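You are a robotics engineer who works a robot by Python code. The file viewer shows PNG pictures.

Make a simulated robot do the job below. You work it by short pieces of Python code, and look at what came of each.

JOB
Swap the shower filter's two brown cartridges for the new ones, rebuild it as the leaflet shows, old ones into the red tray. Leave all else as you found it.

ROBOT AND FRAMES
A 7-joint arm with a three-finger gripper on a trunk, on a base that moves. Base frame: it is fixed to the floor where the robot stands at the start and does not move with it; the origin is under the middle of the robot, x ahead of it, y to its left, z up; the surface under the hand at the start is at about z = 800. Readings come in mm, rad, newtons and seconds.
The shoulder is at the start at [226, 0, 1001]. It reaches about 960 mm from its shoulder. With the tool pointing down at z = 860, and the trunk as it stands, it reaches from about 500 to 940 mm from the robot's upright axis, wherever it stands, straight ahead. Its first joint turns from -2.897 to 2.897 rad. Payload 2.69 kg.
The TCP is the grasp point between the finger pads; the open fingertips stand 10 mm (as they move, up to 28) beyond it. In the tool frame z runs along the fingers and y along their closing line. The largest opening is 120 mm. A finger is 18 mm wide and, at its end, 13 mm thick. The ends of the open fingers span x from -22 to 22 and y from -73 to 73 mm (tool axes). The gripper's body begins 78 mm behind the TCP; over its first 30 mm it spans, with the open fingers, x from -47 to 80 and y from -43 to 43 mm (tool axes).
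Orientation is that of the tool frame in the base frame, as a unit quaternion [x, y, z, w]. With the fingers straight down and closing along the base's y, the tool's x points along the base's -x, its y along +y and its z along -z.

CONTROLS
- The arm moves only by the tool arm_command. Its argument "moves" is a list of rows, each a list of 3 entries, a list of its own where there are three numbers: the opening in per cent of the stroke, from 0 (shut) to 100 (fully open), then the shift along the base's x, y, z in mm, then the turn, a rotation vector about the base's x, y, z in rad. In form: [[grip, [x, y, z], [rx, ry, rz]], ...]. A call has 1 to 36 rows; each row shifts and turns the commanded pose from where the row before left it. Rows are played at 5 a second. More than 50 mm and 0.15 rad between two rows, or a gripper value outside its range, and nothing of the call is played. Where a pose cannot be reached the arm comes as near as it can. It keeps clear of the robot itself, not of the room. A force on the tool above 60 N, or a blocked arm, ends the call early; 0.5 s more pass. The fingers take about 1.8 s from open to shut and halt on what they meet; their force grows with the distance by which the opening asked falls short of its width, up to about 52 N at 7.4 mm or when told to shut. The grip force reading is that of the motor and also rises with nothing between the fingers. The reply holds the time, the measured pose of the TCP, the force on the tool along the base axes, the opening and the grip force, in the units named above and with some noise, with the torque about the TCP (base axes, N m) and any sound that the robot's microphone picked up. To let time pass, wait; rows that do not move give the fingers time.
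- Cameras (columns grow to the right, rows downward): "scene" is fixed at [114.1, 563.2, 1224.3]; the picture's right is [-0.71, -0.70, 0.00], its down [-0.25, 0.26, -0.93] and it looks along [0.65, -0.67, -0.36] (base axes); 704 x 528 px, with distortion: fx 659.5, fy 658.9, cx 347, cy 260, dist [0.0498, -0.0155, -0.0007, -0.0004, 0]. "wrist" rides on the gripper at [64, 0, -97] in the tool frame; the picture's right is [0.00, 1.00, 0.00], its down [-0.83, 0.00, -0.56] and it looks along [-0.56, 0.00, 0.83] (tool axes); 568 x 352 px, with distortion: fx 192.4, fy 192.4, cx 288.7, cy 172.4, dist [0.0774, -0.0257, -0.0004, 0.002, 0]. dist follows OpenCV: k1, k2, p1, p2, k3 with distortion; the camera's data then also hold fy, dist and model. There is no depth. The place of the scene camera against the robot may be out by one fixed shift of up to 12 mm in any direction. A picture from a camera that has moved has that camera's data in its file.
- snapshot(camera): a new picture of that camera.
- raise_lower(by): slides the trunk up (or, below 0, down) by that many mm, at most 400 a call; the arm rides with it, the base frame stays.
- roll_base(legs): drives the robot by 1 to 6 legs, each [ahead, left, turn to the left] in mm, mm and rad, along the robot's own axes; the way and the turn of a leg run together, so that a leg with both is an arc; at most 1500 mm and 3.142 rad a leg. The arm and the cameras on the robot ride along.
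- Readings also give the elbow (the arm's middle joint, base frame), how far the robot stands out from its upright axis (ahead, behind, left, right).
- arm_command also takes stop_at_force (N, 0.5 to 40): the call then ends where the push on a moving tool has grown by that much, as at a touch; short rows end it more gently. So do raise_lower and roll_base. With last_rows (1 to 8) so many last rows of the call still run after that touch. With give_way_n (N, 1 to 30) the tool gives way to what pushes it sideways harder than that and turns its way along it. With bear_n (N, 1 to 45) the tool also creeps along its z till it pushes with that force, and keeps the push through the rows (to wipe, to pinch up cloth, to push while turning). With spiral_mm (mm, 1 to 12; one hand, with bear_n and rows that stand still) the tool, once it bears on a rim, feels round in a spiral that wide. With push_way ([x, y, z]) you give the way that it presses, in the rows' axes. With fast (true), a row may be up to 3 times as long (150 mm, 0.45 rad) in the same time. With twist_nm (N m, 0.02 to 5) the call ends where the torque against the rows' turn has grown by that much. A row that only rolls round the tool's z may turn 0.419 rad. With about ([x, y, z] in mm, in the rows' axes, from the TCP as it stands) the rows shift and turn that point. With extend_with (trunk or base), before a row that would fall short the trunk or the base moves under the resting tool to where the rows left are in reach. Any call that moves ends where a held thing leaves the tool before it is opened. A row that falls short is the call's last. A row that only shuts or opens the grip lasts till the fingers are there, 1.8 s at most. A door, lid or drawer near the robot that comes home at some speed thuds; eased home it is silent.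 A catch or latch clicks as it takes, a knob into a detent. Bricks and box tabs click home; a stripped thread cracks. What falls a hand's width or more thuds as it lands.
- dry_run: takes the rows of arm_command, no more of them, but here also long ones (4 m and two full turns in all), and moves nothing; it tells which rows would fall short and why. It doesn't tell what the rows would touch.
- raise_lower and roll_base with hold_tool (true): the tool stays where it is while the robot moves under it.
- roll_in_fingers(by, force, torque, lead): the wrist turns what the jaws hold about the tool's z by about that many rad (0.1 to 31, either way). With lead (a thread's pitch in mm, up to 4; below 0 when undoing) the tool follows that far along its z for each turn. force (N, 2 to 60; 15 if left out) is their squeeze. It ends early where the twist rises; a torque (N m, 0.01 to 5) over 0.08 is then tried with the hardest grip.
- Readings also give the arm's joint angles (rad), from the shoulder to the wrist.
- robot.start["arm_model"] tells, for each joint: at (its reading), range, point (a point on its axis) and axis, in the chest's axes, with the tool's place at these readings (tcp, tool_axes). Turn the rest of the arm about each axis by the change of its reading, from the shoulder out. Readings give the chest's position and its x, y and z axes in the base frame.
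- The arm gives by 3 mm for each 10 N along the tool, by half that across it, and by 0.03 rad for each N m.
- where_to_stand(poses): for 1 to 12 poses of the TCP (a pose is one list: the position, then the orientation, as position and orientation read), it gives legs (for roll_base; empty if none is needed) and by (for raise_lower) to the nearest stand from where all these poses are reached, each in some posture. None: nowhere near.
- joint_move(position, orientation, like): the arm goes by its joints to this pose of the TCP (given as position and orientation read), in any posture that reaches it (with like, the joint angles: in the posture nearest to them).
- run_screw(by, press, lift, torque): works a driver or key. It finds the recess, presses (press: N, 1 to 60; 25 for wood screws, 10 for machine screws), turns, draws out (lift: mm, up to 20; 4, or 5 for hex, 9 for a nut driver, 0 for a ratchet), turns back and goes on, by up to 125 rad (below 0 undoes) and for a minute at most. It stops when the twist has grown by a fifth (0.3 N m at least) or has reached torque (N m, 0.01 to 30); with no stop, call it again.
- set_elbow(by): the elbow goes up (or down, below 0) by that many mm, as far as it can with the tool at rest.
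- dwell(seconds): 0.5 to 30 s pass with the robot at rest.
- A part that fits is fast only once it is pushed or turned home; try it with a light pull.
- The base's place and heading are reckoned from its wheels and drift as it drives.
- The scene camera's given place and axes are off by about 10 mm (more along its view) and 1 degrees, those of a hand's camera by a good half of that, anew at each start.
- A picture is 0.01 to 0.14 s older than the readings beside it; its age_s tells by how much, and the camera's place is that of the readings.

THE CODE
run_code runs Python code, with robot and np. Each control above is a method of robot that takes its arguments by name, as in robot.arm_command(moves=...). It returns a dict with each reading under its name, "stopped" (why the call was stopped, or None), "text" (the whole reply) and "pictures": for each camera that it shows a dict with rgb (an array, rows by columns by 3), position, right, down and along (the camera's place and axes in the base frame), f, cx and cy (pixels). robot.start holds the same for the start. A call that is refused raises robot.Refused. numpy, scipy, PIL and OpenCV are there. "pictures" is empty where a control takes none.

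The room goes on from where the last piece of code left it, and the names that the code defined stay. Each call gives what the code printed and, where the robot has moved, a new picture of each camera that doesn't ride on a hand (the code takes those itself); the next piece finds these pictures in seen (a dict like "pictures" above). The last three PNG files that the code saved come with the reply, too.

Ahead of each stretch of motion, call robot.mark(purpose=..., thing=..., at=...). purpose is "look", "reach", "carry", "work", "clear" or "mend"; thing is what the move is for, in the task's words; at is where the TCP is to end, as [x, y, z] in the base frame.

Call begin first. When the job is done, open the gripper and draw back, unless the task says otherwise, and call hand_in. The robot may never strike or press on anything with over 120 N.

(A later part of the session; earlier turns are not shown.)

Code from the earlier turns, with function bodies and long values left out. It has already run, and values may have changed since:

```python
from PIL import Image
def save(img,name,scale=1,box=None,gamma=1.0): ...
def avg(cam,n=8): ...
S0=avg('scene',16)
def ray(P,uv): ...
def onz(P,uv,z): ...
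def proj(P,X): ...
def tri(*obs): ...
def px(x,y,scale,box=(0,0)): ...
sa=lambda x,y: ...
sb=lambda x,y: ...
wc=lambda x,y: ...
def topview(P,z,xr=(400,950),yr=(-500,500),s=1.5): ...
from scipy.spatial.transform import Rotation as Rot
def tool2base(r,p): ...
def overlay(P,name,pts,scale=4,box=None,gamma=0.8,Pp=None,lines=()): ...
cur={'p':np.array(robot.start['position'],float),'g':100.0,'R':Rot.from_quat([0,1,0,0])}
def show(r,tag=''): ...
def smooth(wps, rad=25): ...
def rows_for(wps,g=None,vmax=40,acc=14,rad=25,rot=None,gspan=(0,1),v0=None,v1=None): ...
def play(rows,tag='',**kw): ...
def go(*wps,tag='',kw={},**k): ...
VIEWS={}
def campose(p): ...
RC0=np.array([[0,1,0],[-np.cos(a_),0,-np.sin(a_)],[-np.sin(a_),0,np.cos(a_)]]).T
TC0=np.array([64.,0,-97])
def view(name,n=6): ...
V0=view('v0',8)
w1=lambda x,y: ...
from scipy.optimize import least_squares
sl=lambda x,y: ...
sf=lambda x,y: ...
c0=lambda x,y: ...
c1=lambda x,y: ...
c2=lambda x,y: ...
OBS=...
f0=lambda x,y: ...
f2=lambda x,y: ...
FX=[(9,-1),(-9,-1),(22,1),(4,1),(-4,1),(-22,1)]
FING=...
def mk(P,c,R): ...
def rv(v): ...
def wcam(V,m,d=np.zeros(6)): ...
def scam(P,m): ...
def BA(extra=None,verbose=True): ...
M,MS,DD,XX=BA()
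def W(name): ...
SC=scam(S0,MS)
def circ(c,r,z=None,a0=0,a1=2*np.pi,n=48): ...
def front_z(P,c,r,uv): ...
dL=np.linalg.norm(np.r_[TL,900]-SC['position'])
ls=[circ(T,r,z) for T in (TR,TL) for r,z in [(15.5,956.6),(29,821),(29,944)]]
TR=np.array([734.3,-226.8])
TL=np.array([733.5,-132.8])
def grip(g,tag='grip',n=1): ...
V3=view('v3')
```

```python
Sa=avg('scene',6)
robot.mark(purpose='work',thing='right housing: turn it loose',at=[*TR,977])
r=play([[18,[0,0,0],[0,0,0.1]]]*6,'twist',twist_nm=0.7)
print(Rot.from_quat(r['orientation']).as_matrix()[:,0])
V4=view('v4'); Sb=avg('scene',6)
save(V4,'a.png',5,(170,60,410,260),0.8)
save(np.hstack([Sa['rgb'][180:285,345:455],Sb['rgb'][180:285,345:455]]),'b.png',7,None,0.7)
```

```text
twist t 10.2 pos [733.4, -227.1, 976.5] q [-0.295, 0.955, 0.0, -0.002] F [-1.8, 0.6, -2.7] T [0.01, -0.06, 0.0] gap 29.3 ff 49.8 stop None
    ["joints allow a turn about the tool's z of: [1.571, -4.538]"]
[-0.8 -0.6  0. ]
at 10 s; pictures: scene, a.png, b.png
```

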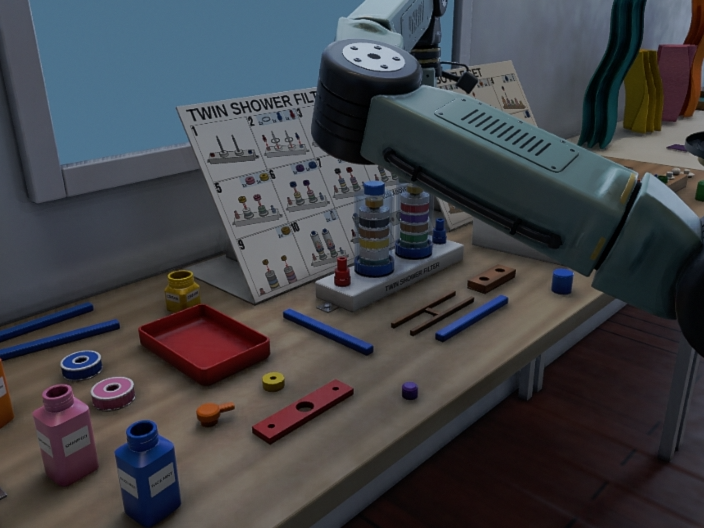

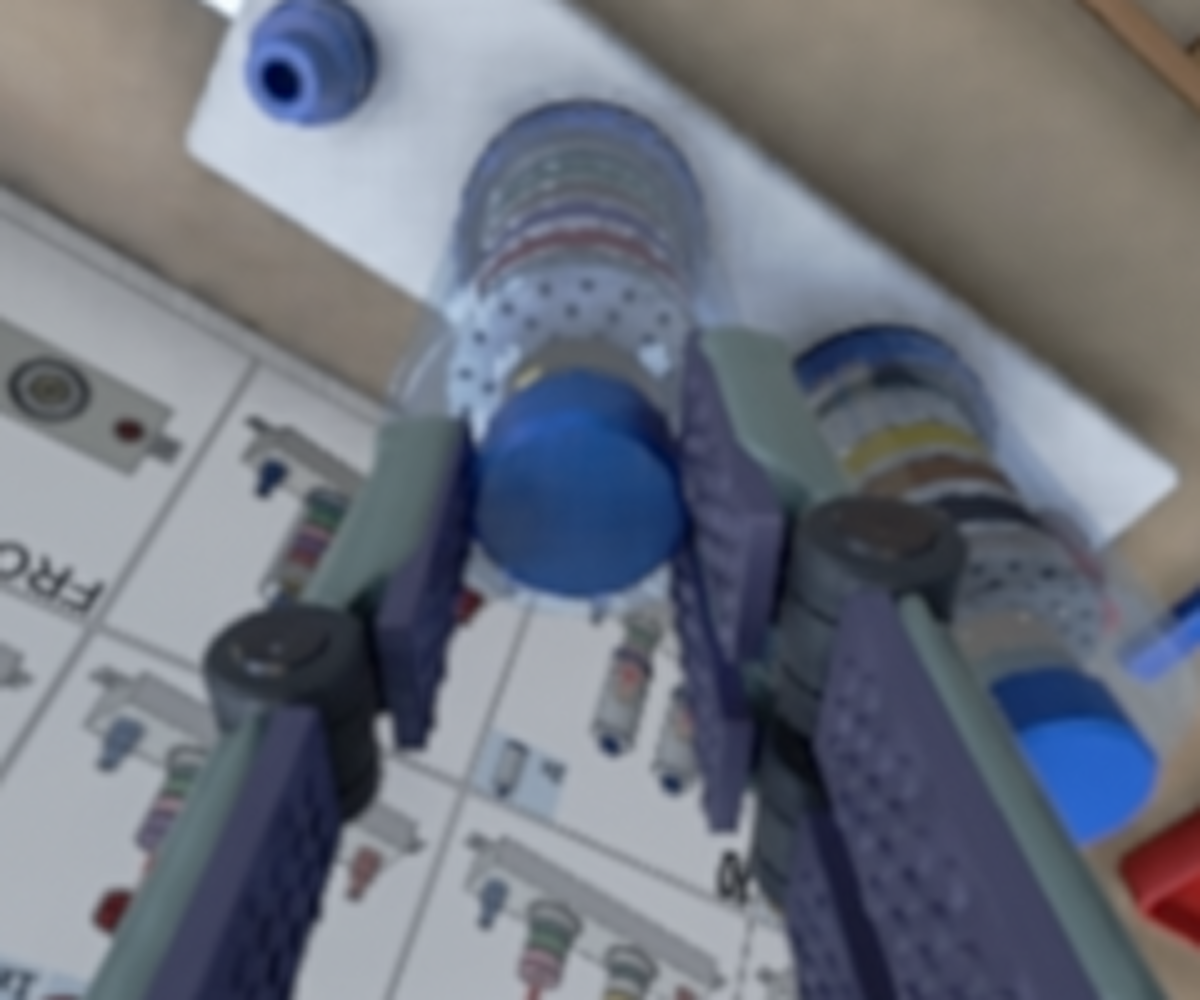

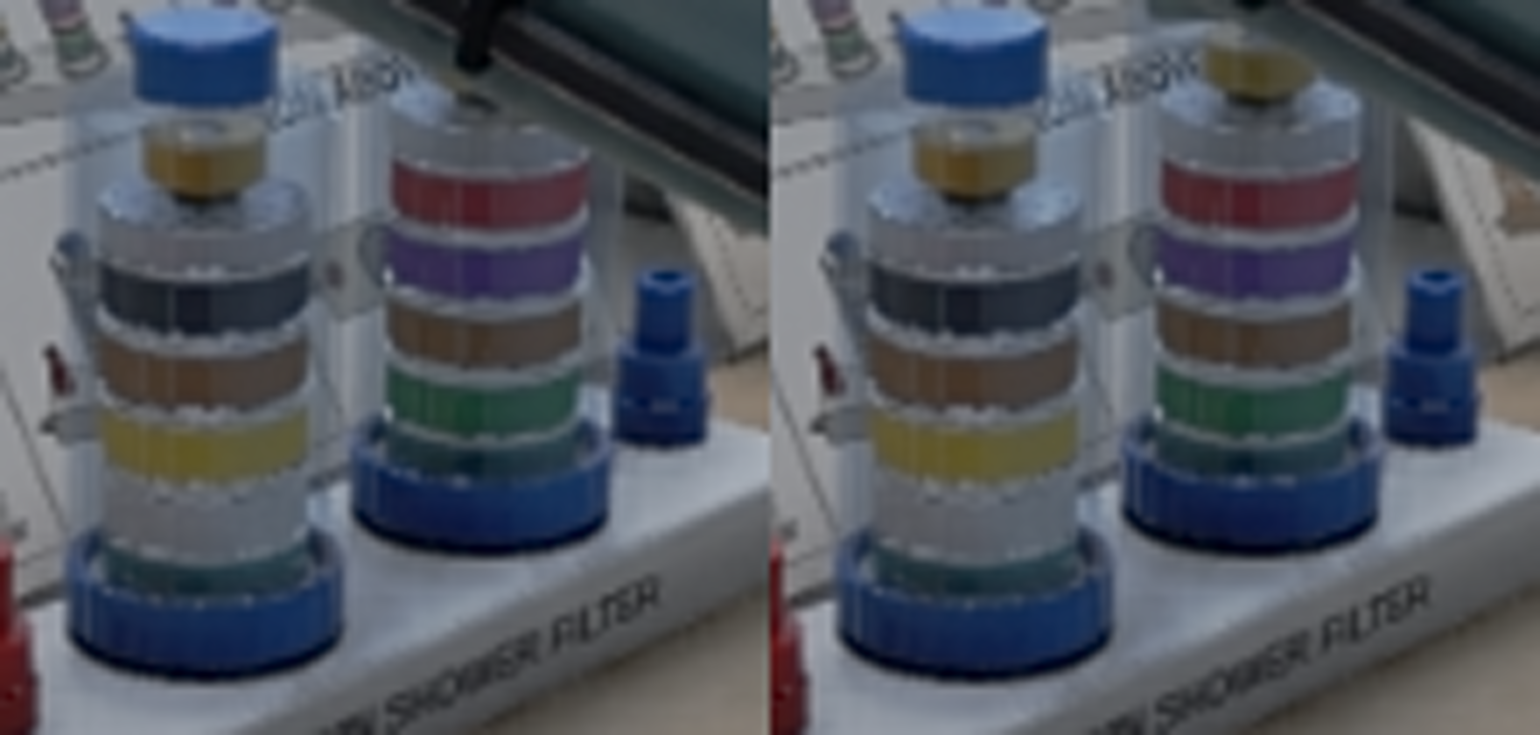

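```python
r=show(robot.dwell(seconds=0.6),'before')
r=play([[18,[0,0,0],[0,0,0.2]]]*6+[[18,[0,0,0],[0,0,0]]]*3,'twist',twist_nm=0.7)
V5=view('v5'); Sc=avg('scene',6)
save(V5,'a.png',2.6,None,0.8)
save(np.hstack([Sa['rgb'][180:285,345:455],Sc['rgb'][180:285,345:455]]),'b.png',7,None,0.7)
```

```text
before t 10.8 pos [733.4, -227.1, 976.5] q [-0.295, 0.955, 0.0, -0.002] F [-1.9, 0.2, -3.8] T [0.07, -0.02, 0.02] gap 29.3 ff 49.7 stop None
    ['mean force: [-1.42, 0.93, -2.42]']
twist t 12.6 pos [734.4, -226.4, 977.7] q [0.783, -0.622, -0.002, 0.001] F [-1.8, 2.1, -1.7] T [0.11, 0.16, -0.04] gap 29.3 ff 50.5 stop None
    ['mean force: [-2.35, 2.18, -2.13]', "joints allow a turn about the tool's z of: [2.793, -3.316]"]
at 13 s; pictures: scene, a.png, b.png
```

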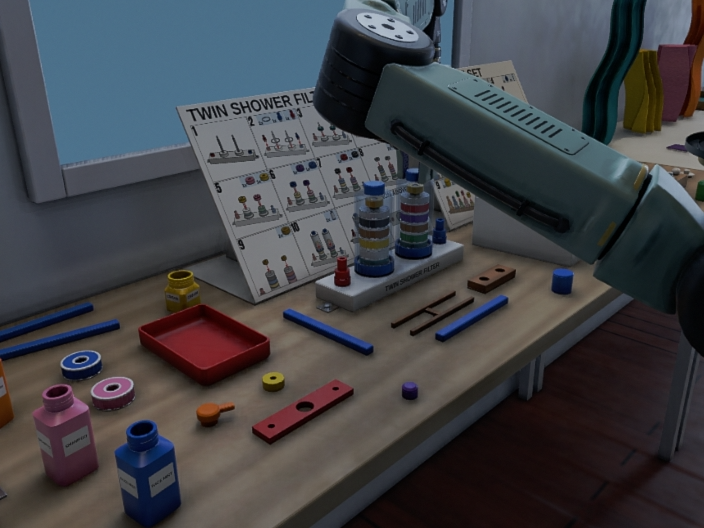

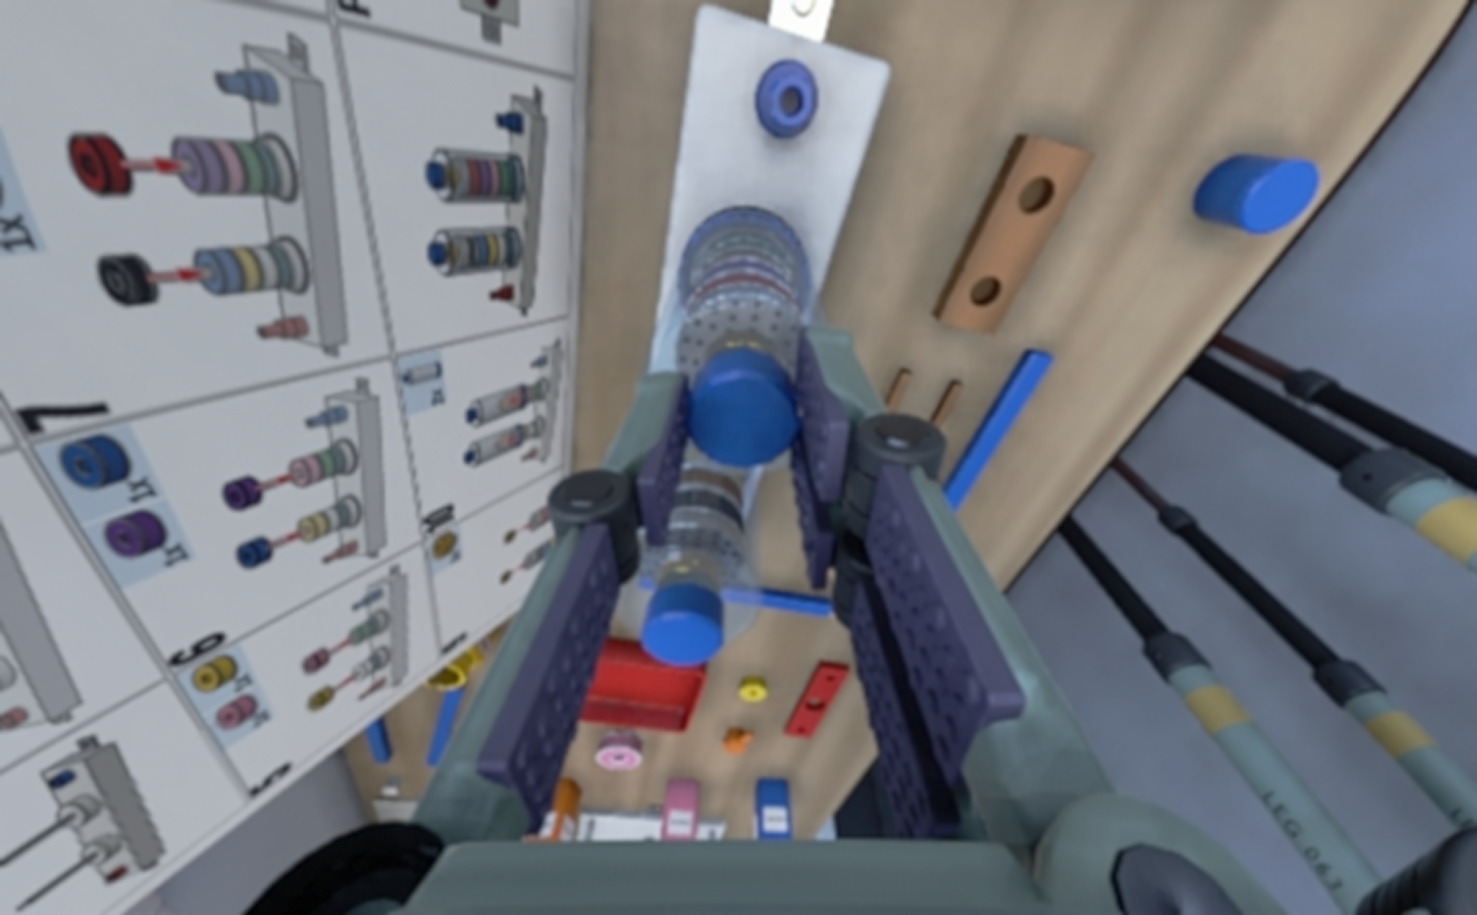

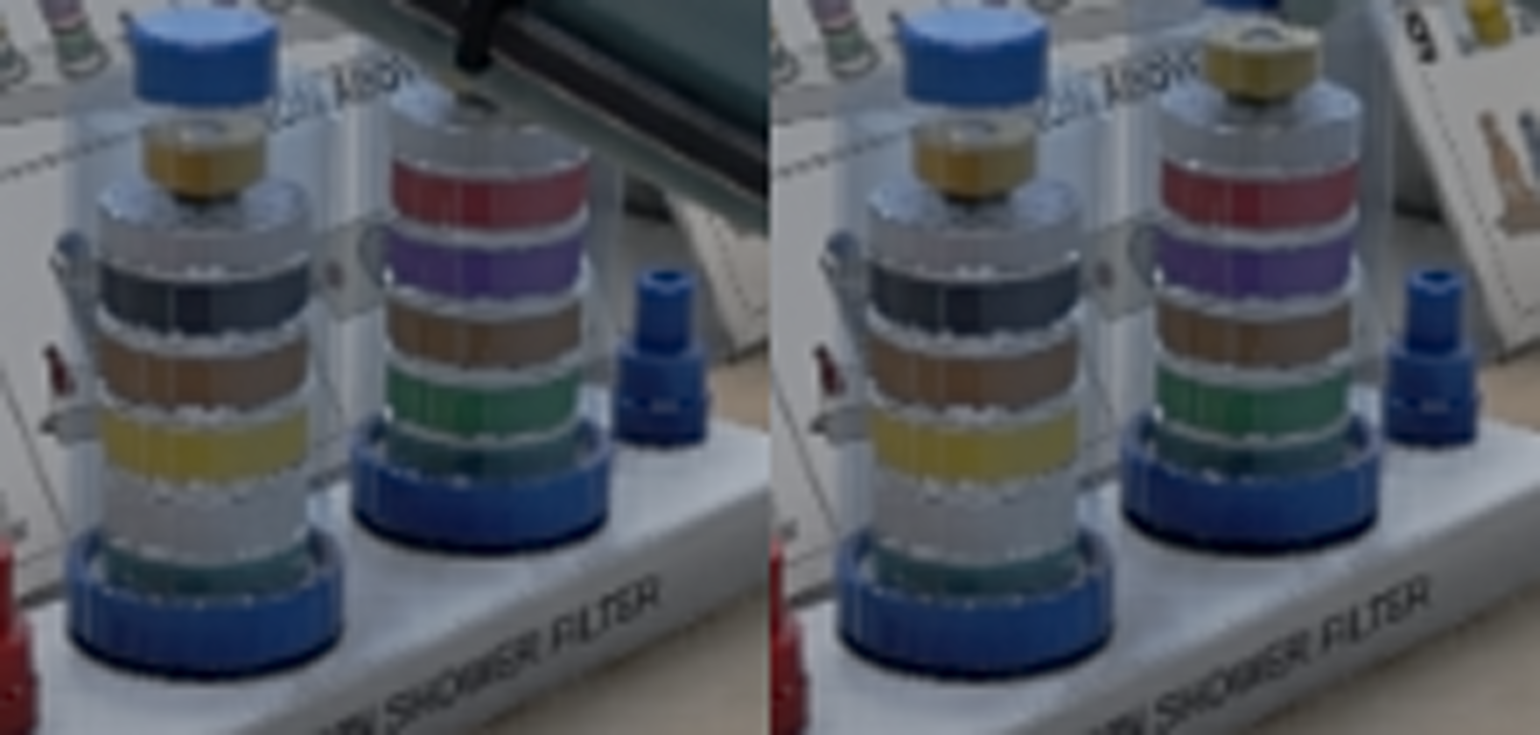

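```python
def prof(P,x0,x1,y0,y1):
    a=np.asarray(P['rgb'],float)[y0:y1,x0:x1]; return a.mean(1)
np.set_printoptions(linewidth=200)
for n,P in [('S0',S0),('Sa',Sa),('Sb',Sb),('Sc',Sc)]:
    p=prof(P,410,418,243,263); print(n,'R',p[:,0].round(0)); print(n,'B',p[:,2].round(0))
save(np.hstack([P['rgb'][232:266,390:438] for P in (S0,Sb,Sc)]),'a.png',10,None,0.6)
print([ (VIEWS[k]['tcp']) for k in ('v3','v4','v5')])
save(np.rot90(V5['rgb'],-1),'b.png',6,(90,20,340,240),0.8)
```

```text
S0 R [ 45.  21.   6.   5.   8.  21.  20.  10.   8.   7.   6.   5.   5.   7.   7.   0.  32. 109. 110. 112.]
S0 B [ 64.  43.  28.  26.  32.  54.  63.  59.  58.  54.  51.  48.  45.  41.  30.  12.  46. 128. 131. 134.]
Sa R [39. 16.  6.  6.  7. 16. 14.  7.  6.  6.  4.  4.  4.  5.  4.  0. 22. 80. 81. 83.]
Sa B [ 57.  36.  25.  24.  28.  44.  51.  49.  49.  46.  43.  41.  39.  35.  24.  10.  33.  95. 101. 106.]
Sb R [40. 17.  7.  5.  8. 24. 17.  5.  5.  5.  4.  4.  4.  5.  4.  0. 19. 73. 74. 77.]
Sb B [57. 36. 25. 23. 31. 56. 56. 46. 45. 42. 39. 37. 35. 31. 21.  8. 29. 86. 91. 98.]
Sc R [39. 16.  6.  6.  7. 16. 11.  6.  6.  5.  4.  4.  4.  5.  1.  0. 20. 74. 75. 79.]
Sc B [ 56.  35.  25.  24.  30.  49.  52.  49.  48.  45.  42.  40.  37.  30.  14.   6.  29.  88.  93. 101.]
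[array([ 733.8, -227.3,  976.7]), array([ 733. , -226.4,  976.8]), array([ 733.9, -225.9,  977.8])]
at 13 s; pictures: a.png, b.png
```

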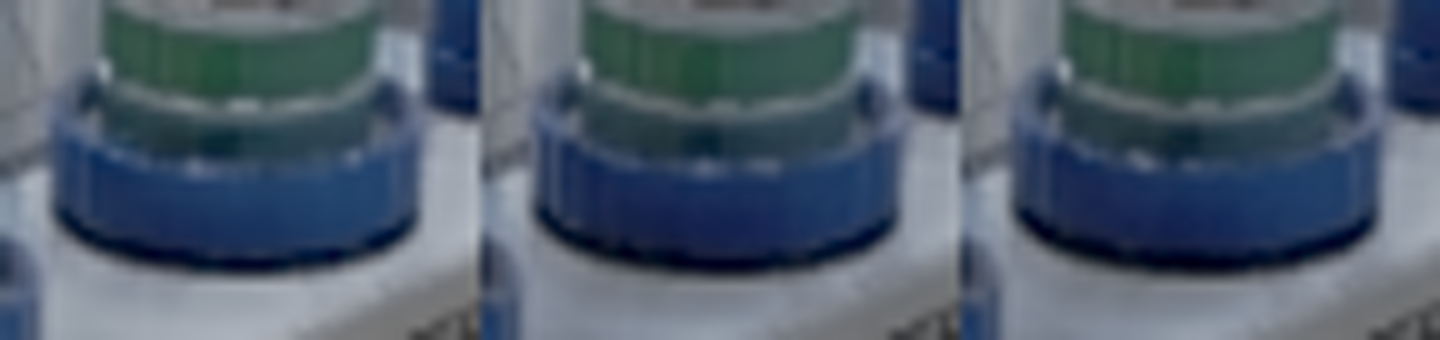

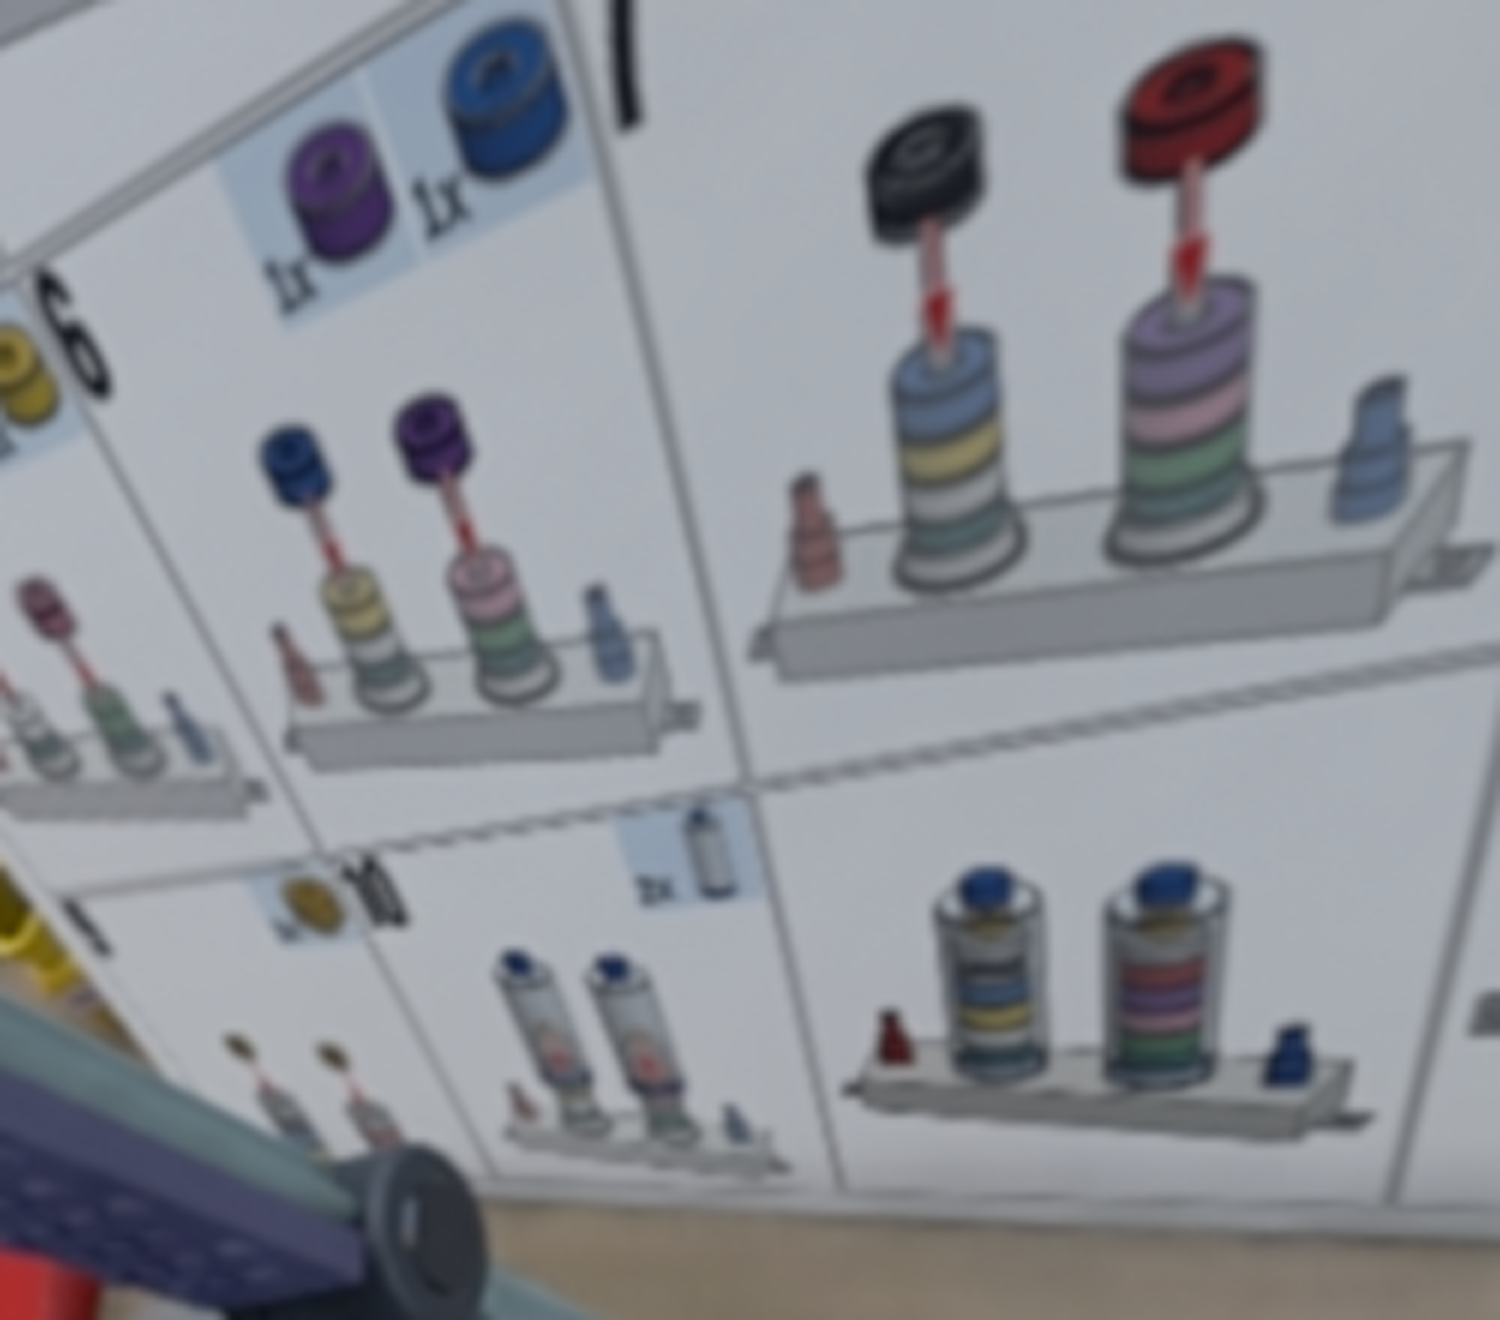

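```python
def sync(r):
    cur['p']=np.array(r['position'],float); cur['R']=Rot.from_quat(r['orientation']); return r
def yaw(R=None):
    x=(R or cur['R']).as_matrix()[:,0]; return np.arctan2(-x[1],-x[0])
r=sync(show(robot.roll_in_fingers(by=-12.5,force=30,lead=-3),'roll')); print(yaw())
V6=view('v6'); Sd=avg('scene',6)
save(V6,'a.png',2.6,None,0.8)
save(np.hstack([Sa['rgb'][160:285,345:455],Sd['rgb'][160:285,345:455]]),'b.png',7,None,0.7)
```

```text
roll t 71.3 pos [732.8, -227.0, 983.4] q [0.761, -0.649, -0.004, 0.001] F [-0.5, 0.1, 0.0] T [-0.02, 0.05, 0.01] gap 44.1 ff 0.0 stop None
    ['mean force: [-0.17, 0.11, -0.08]', 'fingers rolled: -12.497', 'strokes: 6']
1.7293126423469394
at 71 s; pictures: scene, a.png, b.png
```

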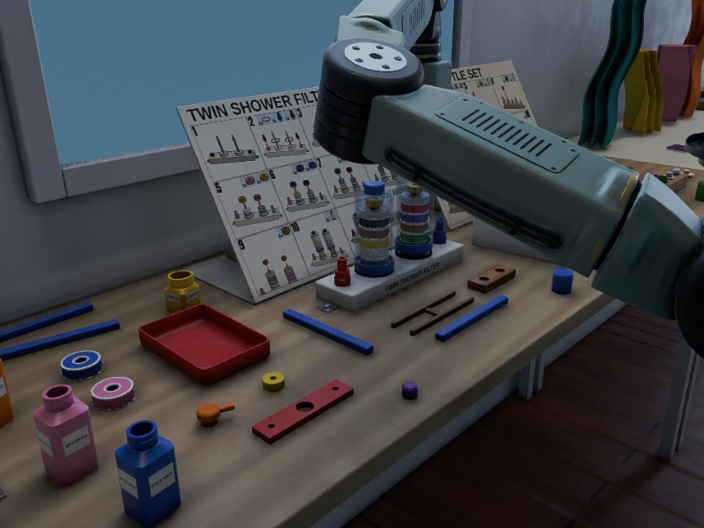

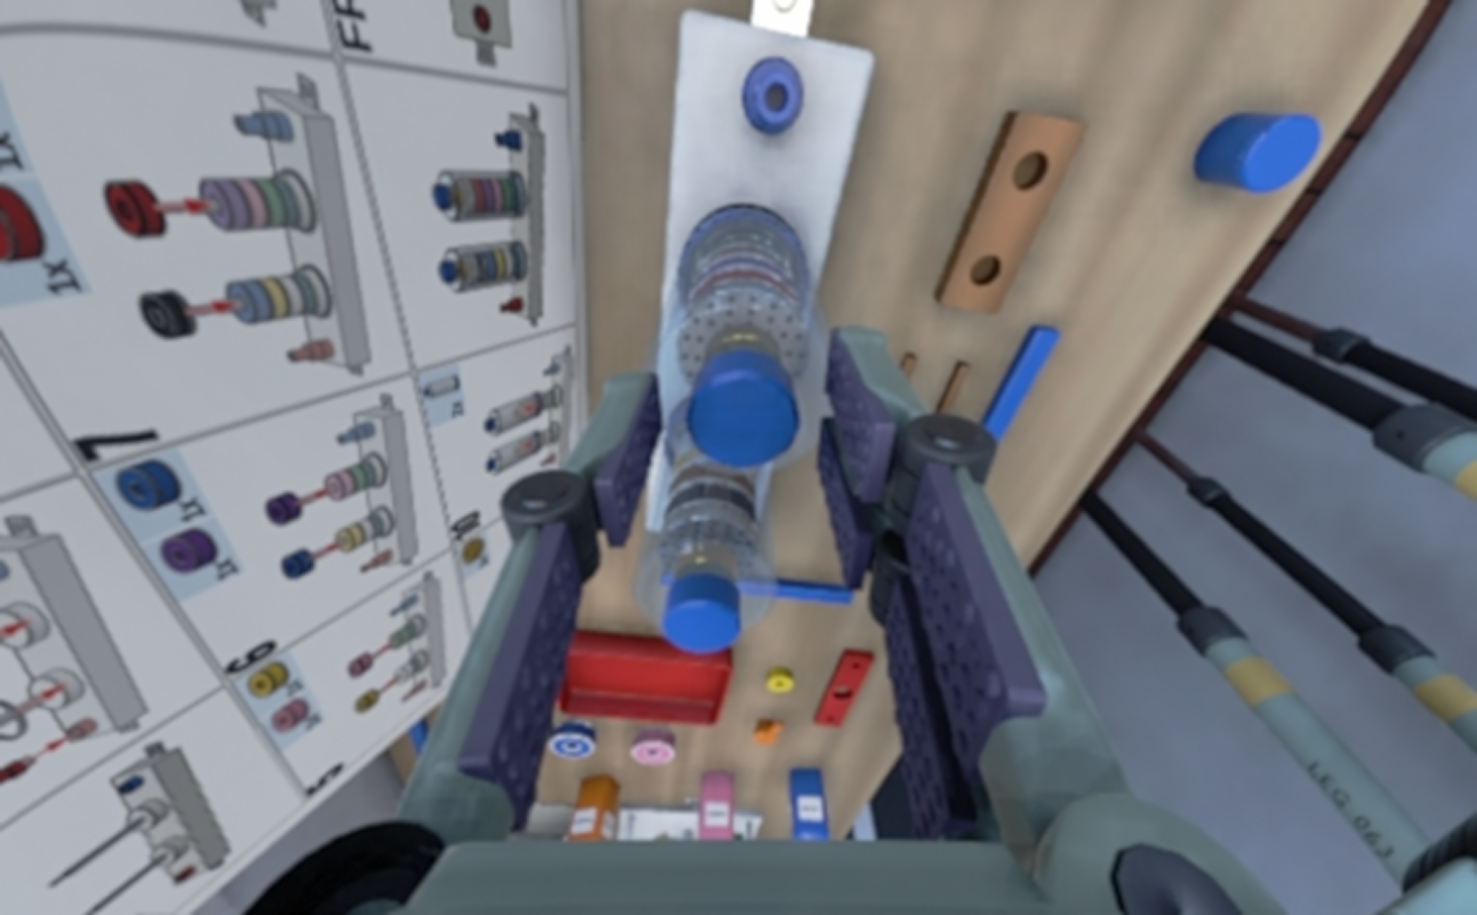

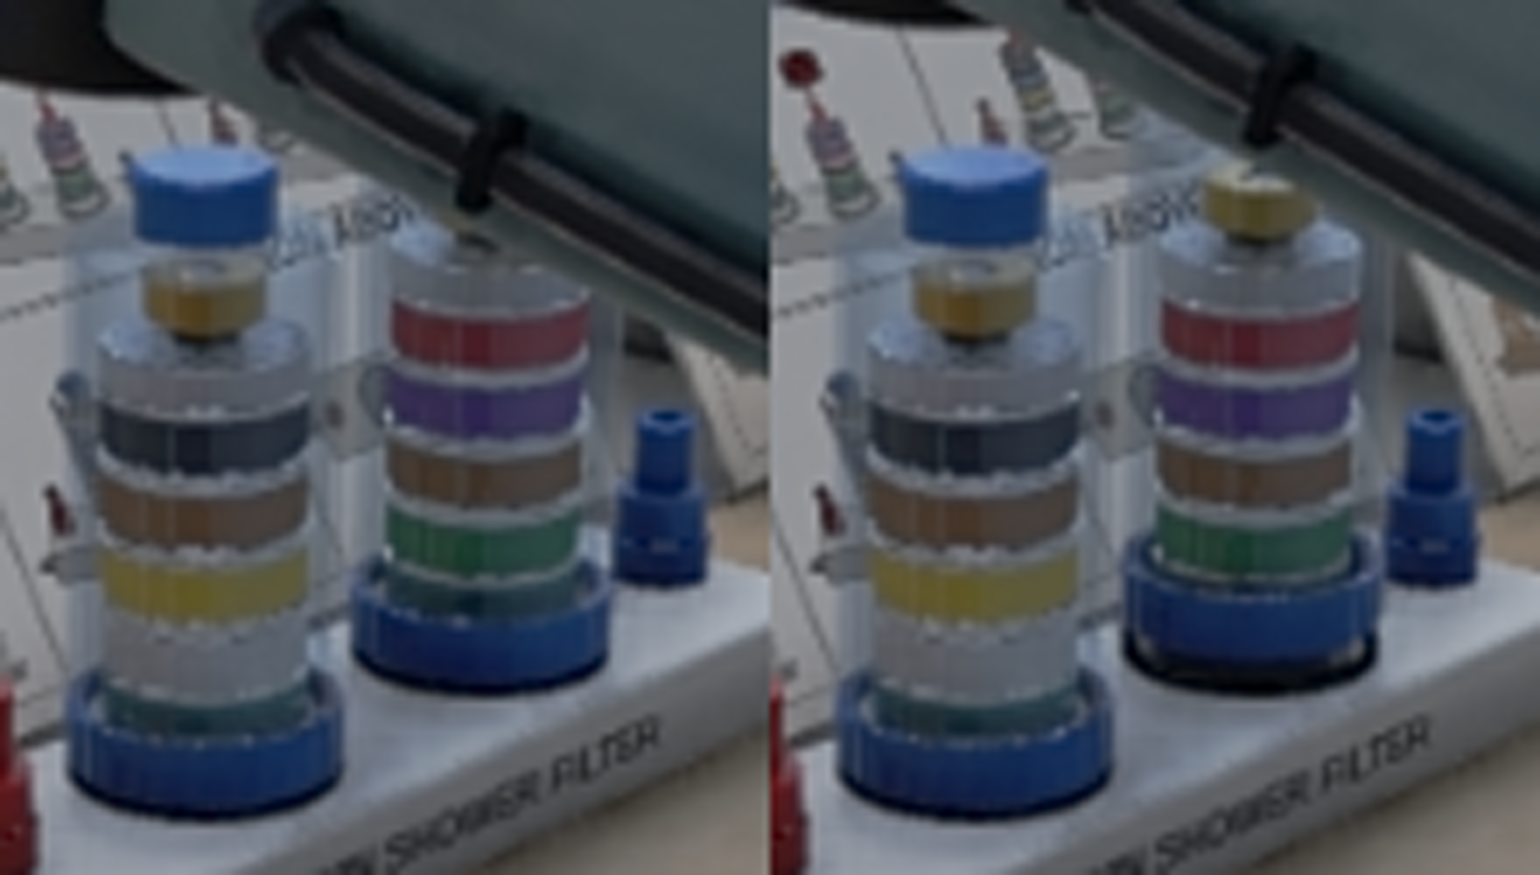

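```python
r=sync(show(robot.roll_in_fingers(by=-12.5,force=30,lead=-3),'roll')); print(yaw())
V7=view('v7'); Sd=avg('scene',6)
save(V7,'a.png',2.6,None,0.8)
save(np.hstack([Sa['rgb'][160:285,345:455],Sd['rgb'][160:285,345:455]]),'b.png',7,None,0.7)
```

```text
roll t 92.2 pos [733.8, -228.0, 990.1] q [0.71, 0.704, 0.0, 0.004] F [-0.7, -0.2, -0.7] T [-0.03, 0.0, -0.04] gap 29.2 ff 51.8 stop it has come off its thread and is still held
    ['fingers rolled: -6.109', 'strokes: 3', 'stopped: it has come off its thread and is still held']
-1.579298842769484
at 92 s; pictures: scene, a.png, b.png
```

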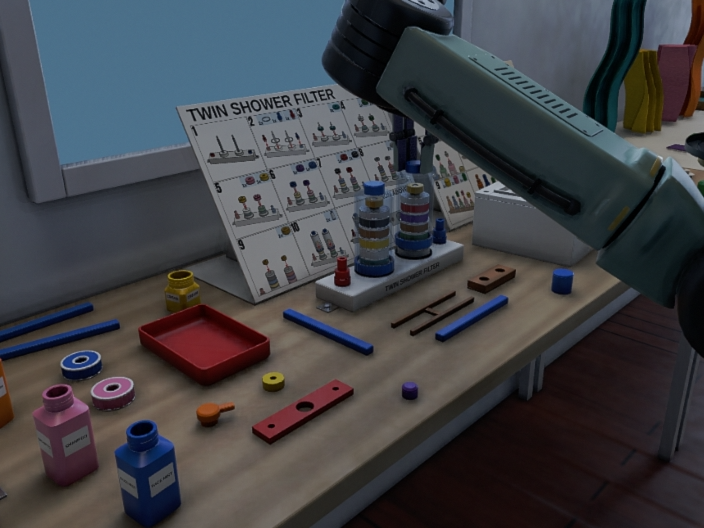

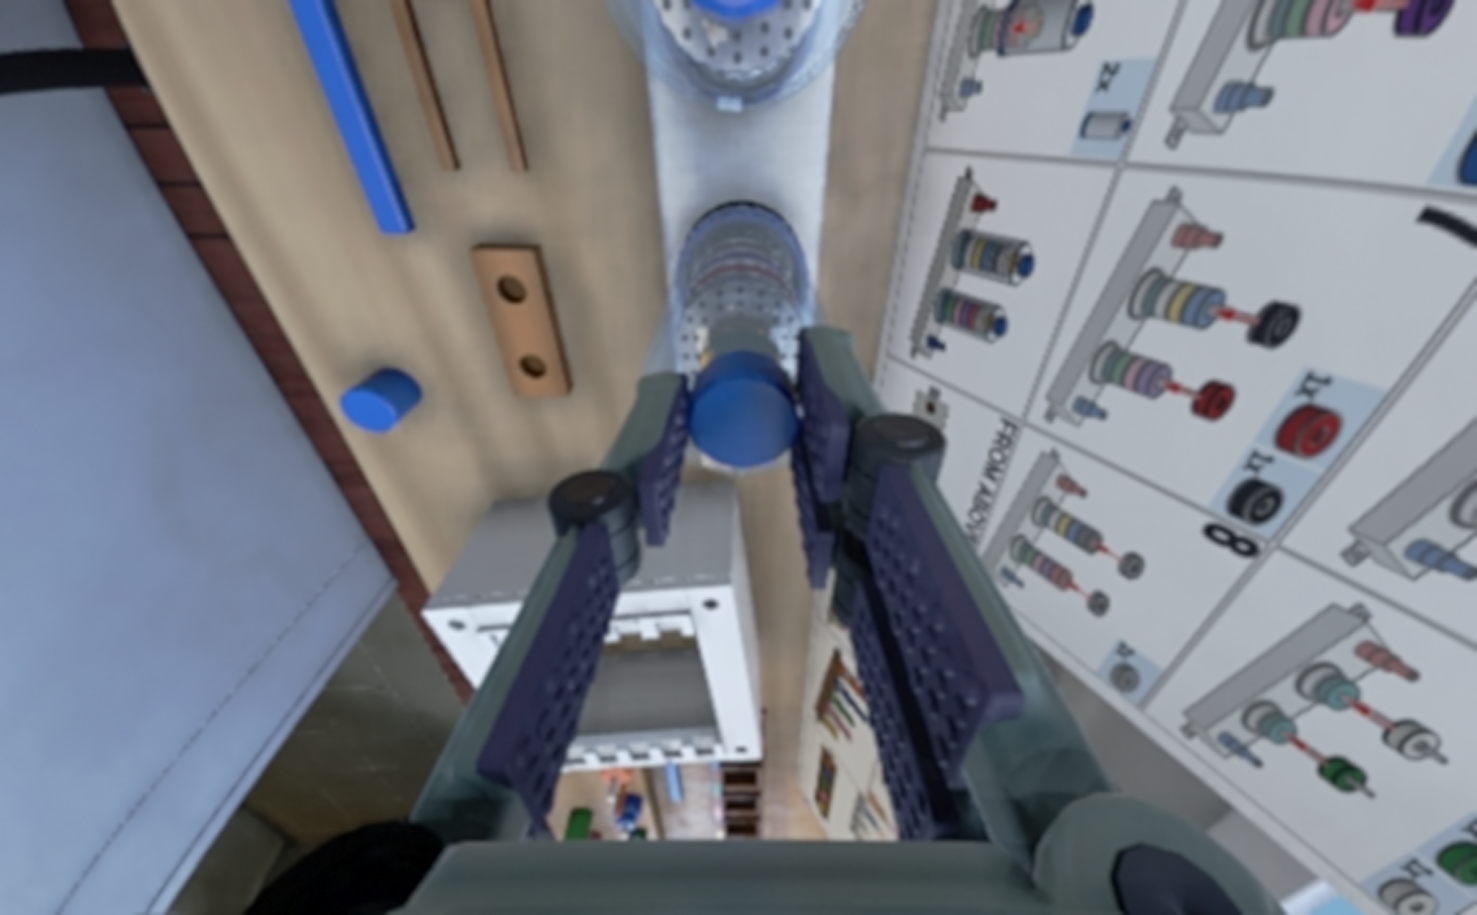

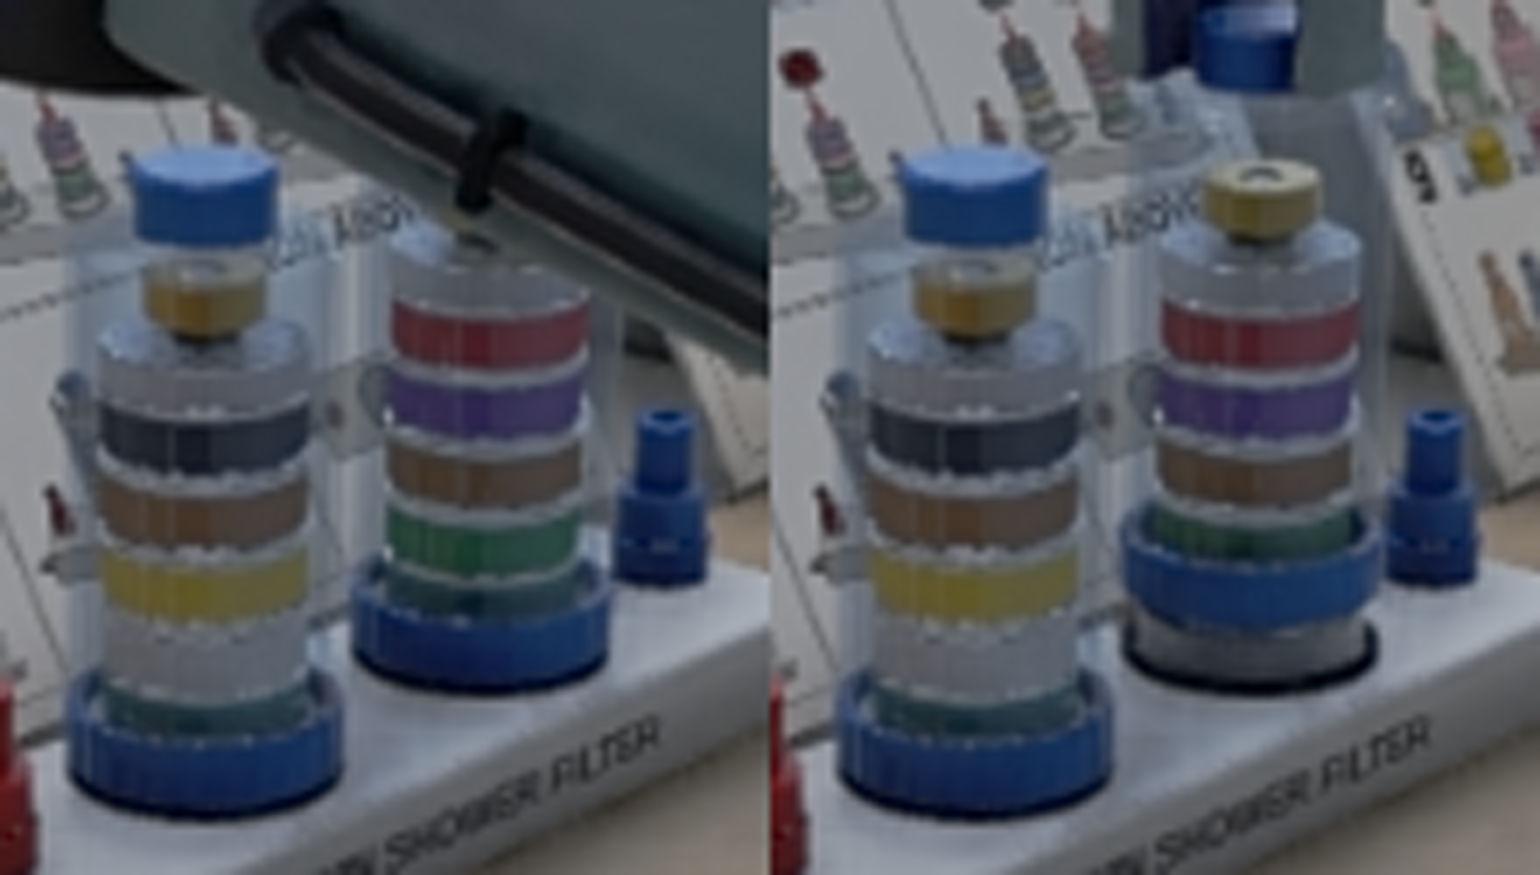

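```python
print(r['joint angles'],r['elbow'],r['trunk travel left (down, up)'])
OBS['v5']={k:w1(*v) for k,v in dict(conn=(791,101),hole1=(1036,194),hole2=(986,291),bluecap=(1277,194),knobL=(682,631),yellow=(752,690),pinknew=(619,757),red7=(100,165),black7=(128,279),blue6=(254,552),purple6=(242,493),bBR=(700,5),bFR=(891,66)).items()}
OBS['v6']={k:w1(*v) for k,v in dict(conn=(776,97),hole1=(1030,170),hole2=(986,270),bluecap=(1281,152),knobL=(701,622),yellow=(780,681),pinknew=(653,751),bluenew=(572,745),bBR=(683,11),bFR=(874,53),red7=(135,208),black7=(167,314),purple6=(283,508),blue6=(297,563)).items()}
OBS['v7']={k:w1(*v) for k,v in dict(hole2=(511,288),hole1=(532,366),bluecap=(368,409),boxhole2=(457,625),boxhole=(711,604),red7=(1213,400),black7=(1276,324),redicon=(1308,431),blackicon=(1255,501),g8L=(1131,565),g8R=(1098,602)).items()}
f3=lambda x,y:px(x,y,6,(190,90))
FING['v3']=[f3(446,326),None,f3(706,222),None,None,None]
M,MS,DD,XX=BA(); SC=scam(S0,MS)
for k in ['knobR','knobL','conn','redconn','bFR','bBR','bFL','hole1','bluenew','pinknew','yellow','bluecap','purplecap','boxhole','boxhole2','redhole']: print(k,XX[k])
print('box top back',tri((W('v2'),w1(381,275)),(W('v7'),w1(737,582)),(SC,sf(877,212))))
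print('box top front',tri((W('v1'),w1(411,51)),(W('v7'),w1(423,608)),(W('v0'),c0(139,277))))
print('box bot back',tri((W('v2'),w1(472,232)),(W('v1'),w1(594,370)),(SC,sf(862,470))))
print('box bot front',tri((W('v1'),w1(506,64)),(W('v0'),c0(170,147)),(SC,sf(1355,580))))
```

```text
[-0.342, 2.066, 1.55, 1.389, 1.087, 1.667, -2.637] [539.1, 73.4, 1170.9] [-575.0, 38.0]
mount [4.2 1.4 2.2] [ -5.5 -10.  -10. ] sd [0.5 0.3 0.9] [1.4 1.5 2.4]
scene [ 11.6 -10.6 -13. ] [18.3  1.7 -9.6]
tips {'v0': np.float64(9.4), 'v1': np.float64(20.8), 'v2': np.float64(26.8), 'v3': np.float64(27.8)} [0.5 1. ]
[[ 0.6  0.1 -0.2 -0.5  0.8 -0.5]
 [-1.   0.1  0.3 -2.1 -0.8 -0.3]
 [ 0.1  0.1  0.8  1.1  1.5 -0.6]
 [-0.4 -0.3 -0.8  1.8  1.4 -0.8]
 [ 0.2 -0.8  0.5  0.6  0.   0.6]
 [ 0.1  0.7 -1.3  0.7 -1.1  3.6]]
{'s': 1.09, 'v0': 0.74, 'v1': 0.58, 'v2': 0.54, 'v5': 0.89, 'v6': 0.5, 'v7': 0.5, 'fv0': 0.68, 'fv1': 0.74, 'fv2': 0.65, 'fv3': 1.46, 'prior': 0.94, 'geo': 0.46}
knobR [ 733.6 -226.6  958.2]
knobL [ 733.2 -132.3  958. ]
conn [ 733.4 -295.   865.2]
redconn [731.7 -64.  865.2]
bFR [ 696.7 -314.3  824.5]
bBR [ 770.6 -313.7  824.6]
bFL [695.6 -45.3 824.4]
hole1 [ 611.1 -287.6  812.2]
bluenew [826.  280.2 814.3]
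pinknew [743.9 284.3 814.1]
yellow [635.2 148.9 808.5]
bluecap [ 519.9 -309.5  826.4]
purplecap [511.2  57.1 808.6]
boxhole [ 714.4 -398.4  894.3]
boxhole2 [ 567.2 -412.9  894.3]
redhole [571.5 113.4 805.7]
box top back (array([ 728.2, -384.7,  891.9]), [0.8, 1.8, 2.1])
box top front (array([ 552.2, -400.1,  893.1]), [0.1, 0.4, 0.3])
box bot back (array([ 727.4, -387.5,  797.8]), [1.2, 1.4, 0.4])
box bot front (array([ 551.4, -400.8,  801.2]), [0.6, 0.8, 1.3])
at 92 s; pictures: none, as the robot has not moved
```

```python
for k in ['red7','redicon','pinkicon','g8R']: print(k,XX[k])
TR=np.array([733.8,-226.8]); TL=np.array([733.2,-132.6])
HR=np.array([660.,-345.]); HL=np.array([572.,-355.])
cur['g']=0.0
def Rz(a): return Rot.from_rotvec([0,0,a])*Rot.from_quat([0,1,0,0])
def tiltfix():
    z=cur['R'].as_matrix()[:,2]; return np.cross(z,[0,0,-1.])
def path(wps,g=None,dyaw=0.0,yspan=(0,1),ymax=0.147,vmax=40,acc=14,rad=25,gspan=(0,1),v0=None,v1=None,level=True):
    for k in range(60):
        rows=rows_for(wps,g=g,vmax=vmax*0.92**k,acc=acc,rad=rad,gspan=gspan,v0=v0,v1=v1)
        d=np.array([np.linalg.norm(x[1]) for x in rows]); f=np.cumsum(d)/d.sum()
        w=np.clip((f-yspan[0])/(yspan[1]-yspan[0]),0,1); dy=np.diff(np.r_[0,w])*dyaw
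        if np.abs(dy).max()<=ymax: break
    for x,a in zip(rows,dy): x[2]=[0,0,float(a)]
    if level:
        t=tiltfix()
        i=int(np.argmin(np.abs(dy))); 
        if abs(dy[i])<0.13:
            t=Rot.from_rotvec([0,0,dy[:i].sum()]).apply(t); rows[i][2]=[float(v) for v in np.array(rows[i][2])+t]
    return rows
robot.mark(purpose='carry',thing='right housing, to a free spot on the bench',at=[*HR,950])
y0=yaw()+2*np.pi; print(y0)
rows=path([(*TR,1003),(*TR,1125),(*HR,1125),(*HR,965)],dyaw=-y0,yspan=(0.05,0.97),ymax=0.41,rad=[0,20,35],vmax=35)
print(len(rows))
try:
    r=play(rows,'carry')
except robot.Refused as e:
    print('refused',e)
```

```text
red7 [ 888.7 -243.3  934. ]
redicon [ 900.6 -242.8  953.8]
pinkicon [900.6 -39.8 953.3]
g8R [ 890.  -344.2  935.6]
4.703886464410102
15
refused row 2 steps farther than a row can; nothing moved
at 92 s; pictures: scene
```

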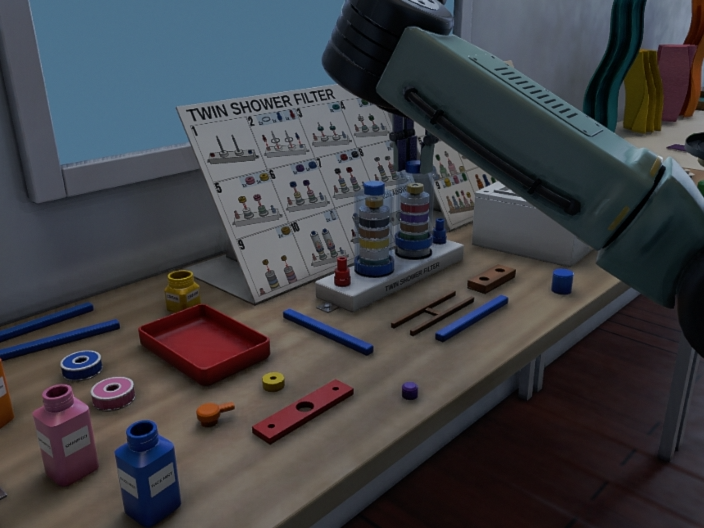

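```python
rows=path([(*TR,1003),(*TR,1125),(*HR,1125),(*HR,962)],dyaw=-3.8,yspan=(0.03,1.0),rad=[0,20,35],vmax=20,acc=8)
print(len(rows)); print(robot.dry_run(moves=rows)['text'])
r=play(rows,'carry')
def down(dist,force=5,step=4,tag='down',**kw):
    n=int(np.ceil(dist/step)); return play([[cur['g'],[0,0,-dist/n],[0,0,0]]]*n,tag,stop_at_force=force,**kw)
r=down(18)
V8=view('v8'); save(V8,'a.png',2.6,None,0.8)
```

```text
29
every row is in reach
carry t 98.4 pos [659.2, -345.0, 962.3] q [-0.437, 0.899, 0.0, 0.0] F [0.4, -0.2, -0.5] T [-0.04, 0.01, -0.02] gap 29.2 ff 51.7 stop None
    ["joints allow a turn about the tool's z of: [2.094, -3.84]"]
down t 99.6 pos [658.6, -344.6, 945.2] q [-0.437, 0.899, -0.001, 0.0] F [0.9, -1.1, 1.7] T [-0.02, 0.02, 0.03] gap 29.2 ff 52.0 stop None
    ["joints allow a turn about the tool's z of: [2.094, -3.84]"]
at 100 s; pictures: scene, a.png
```

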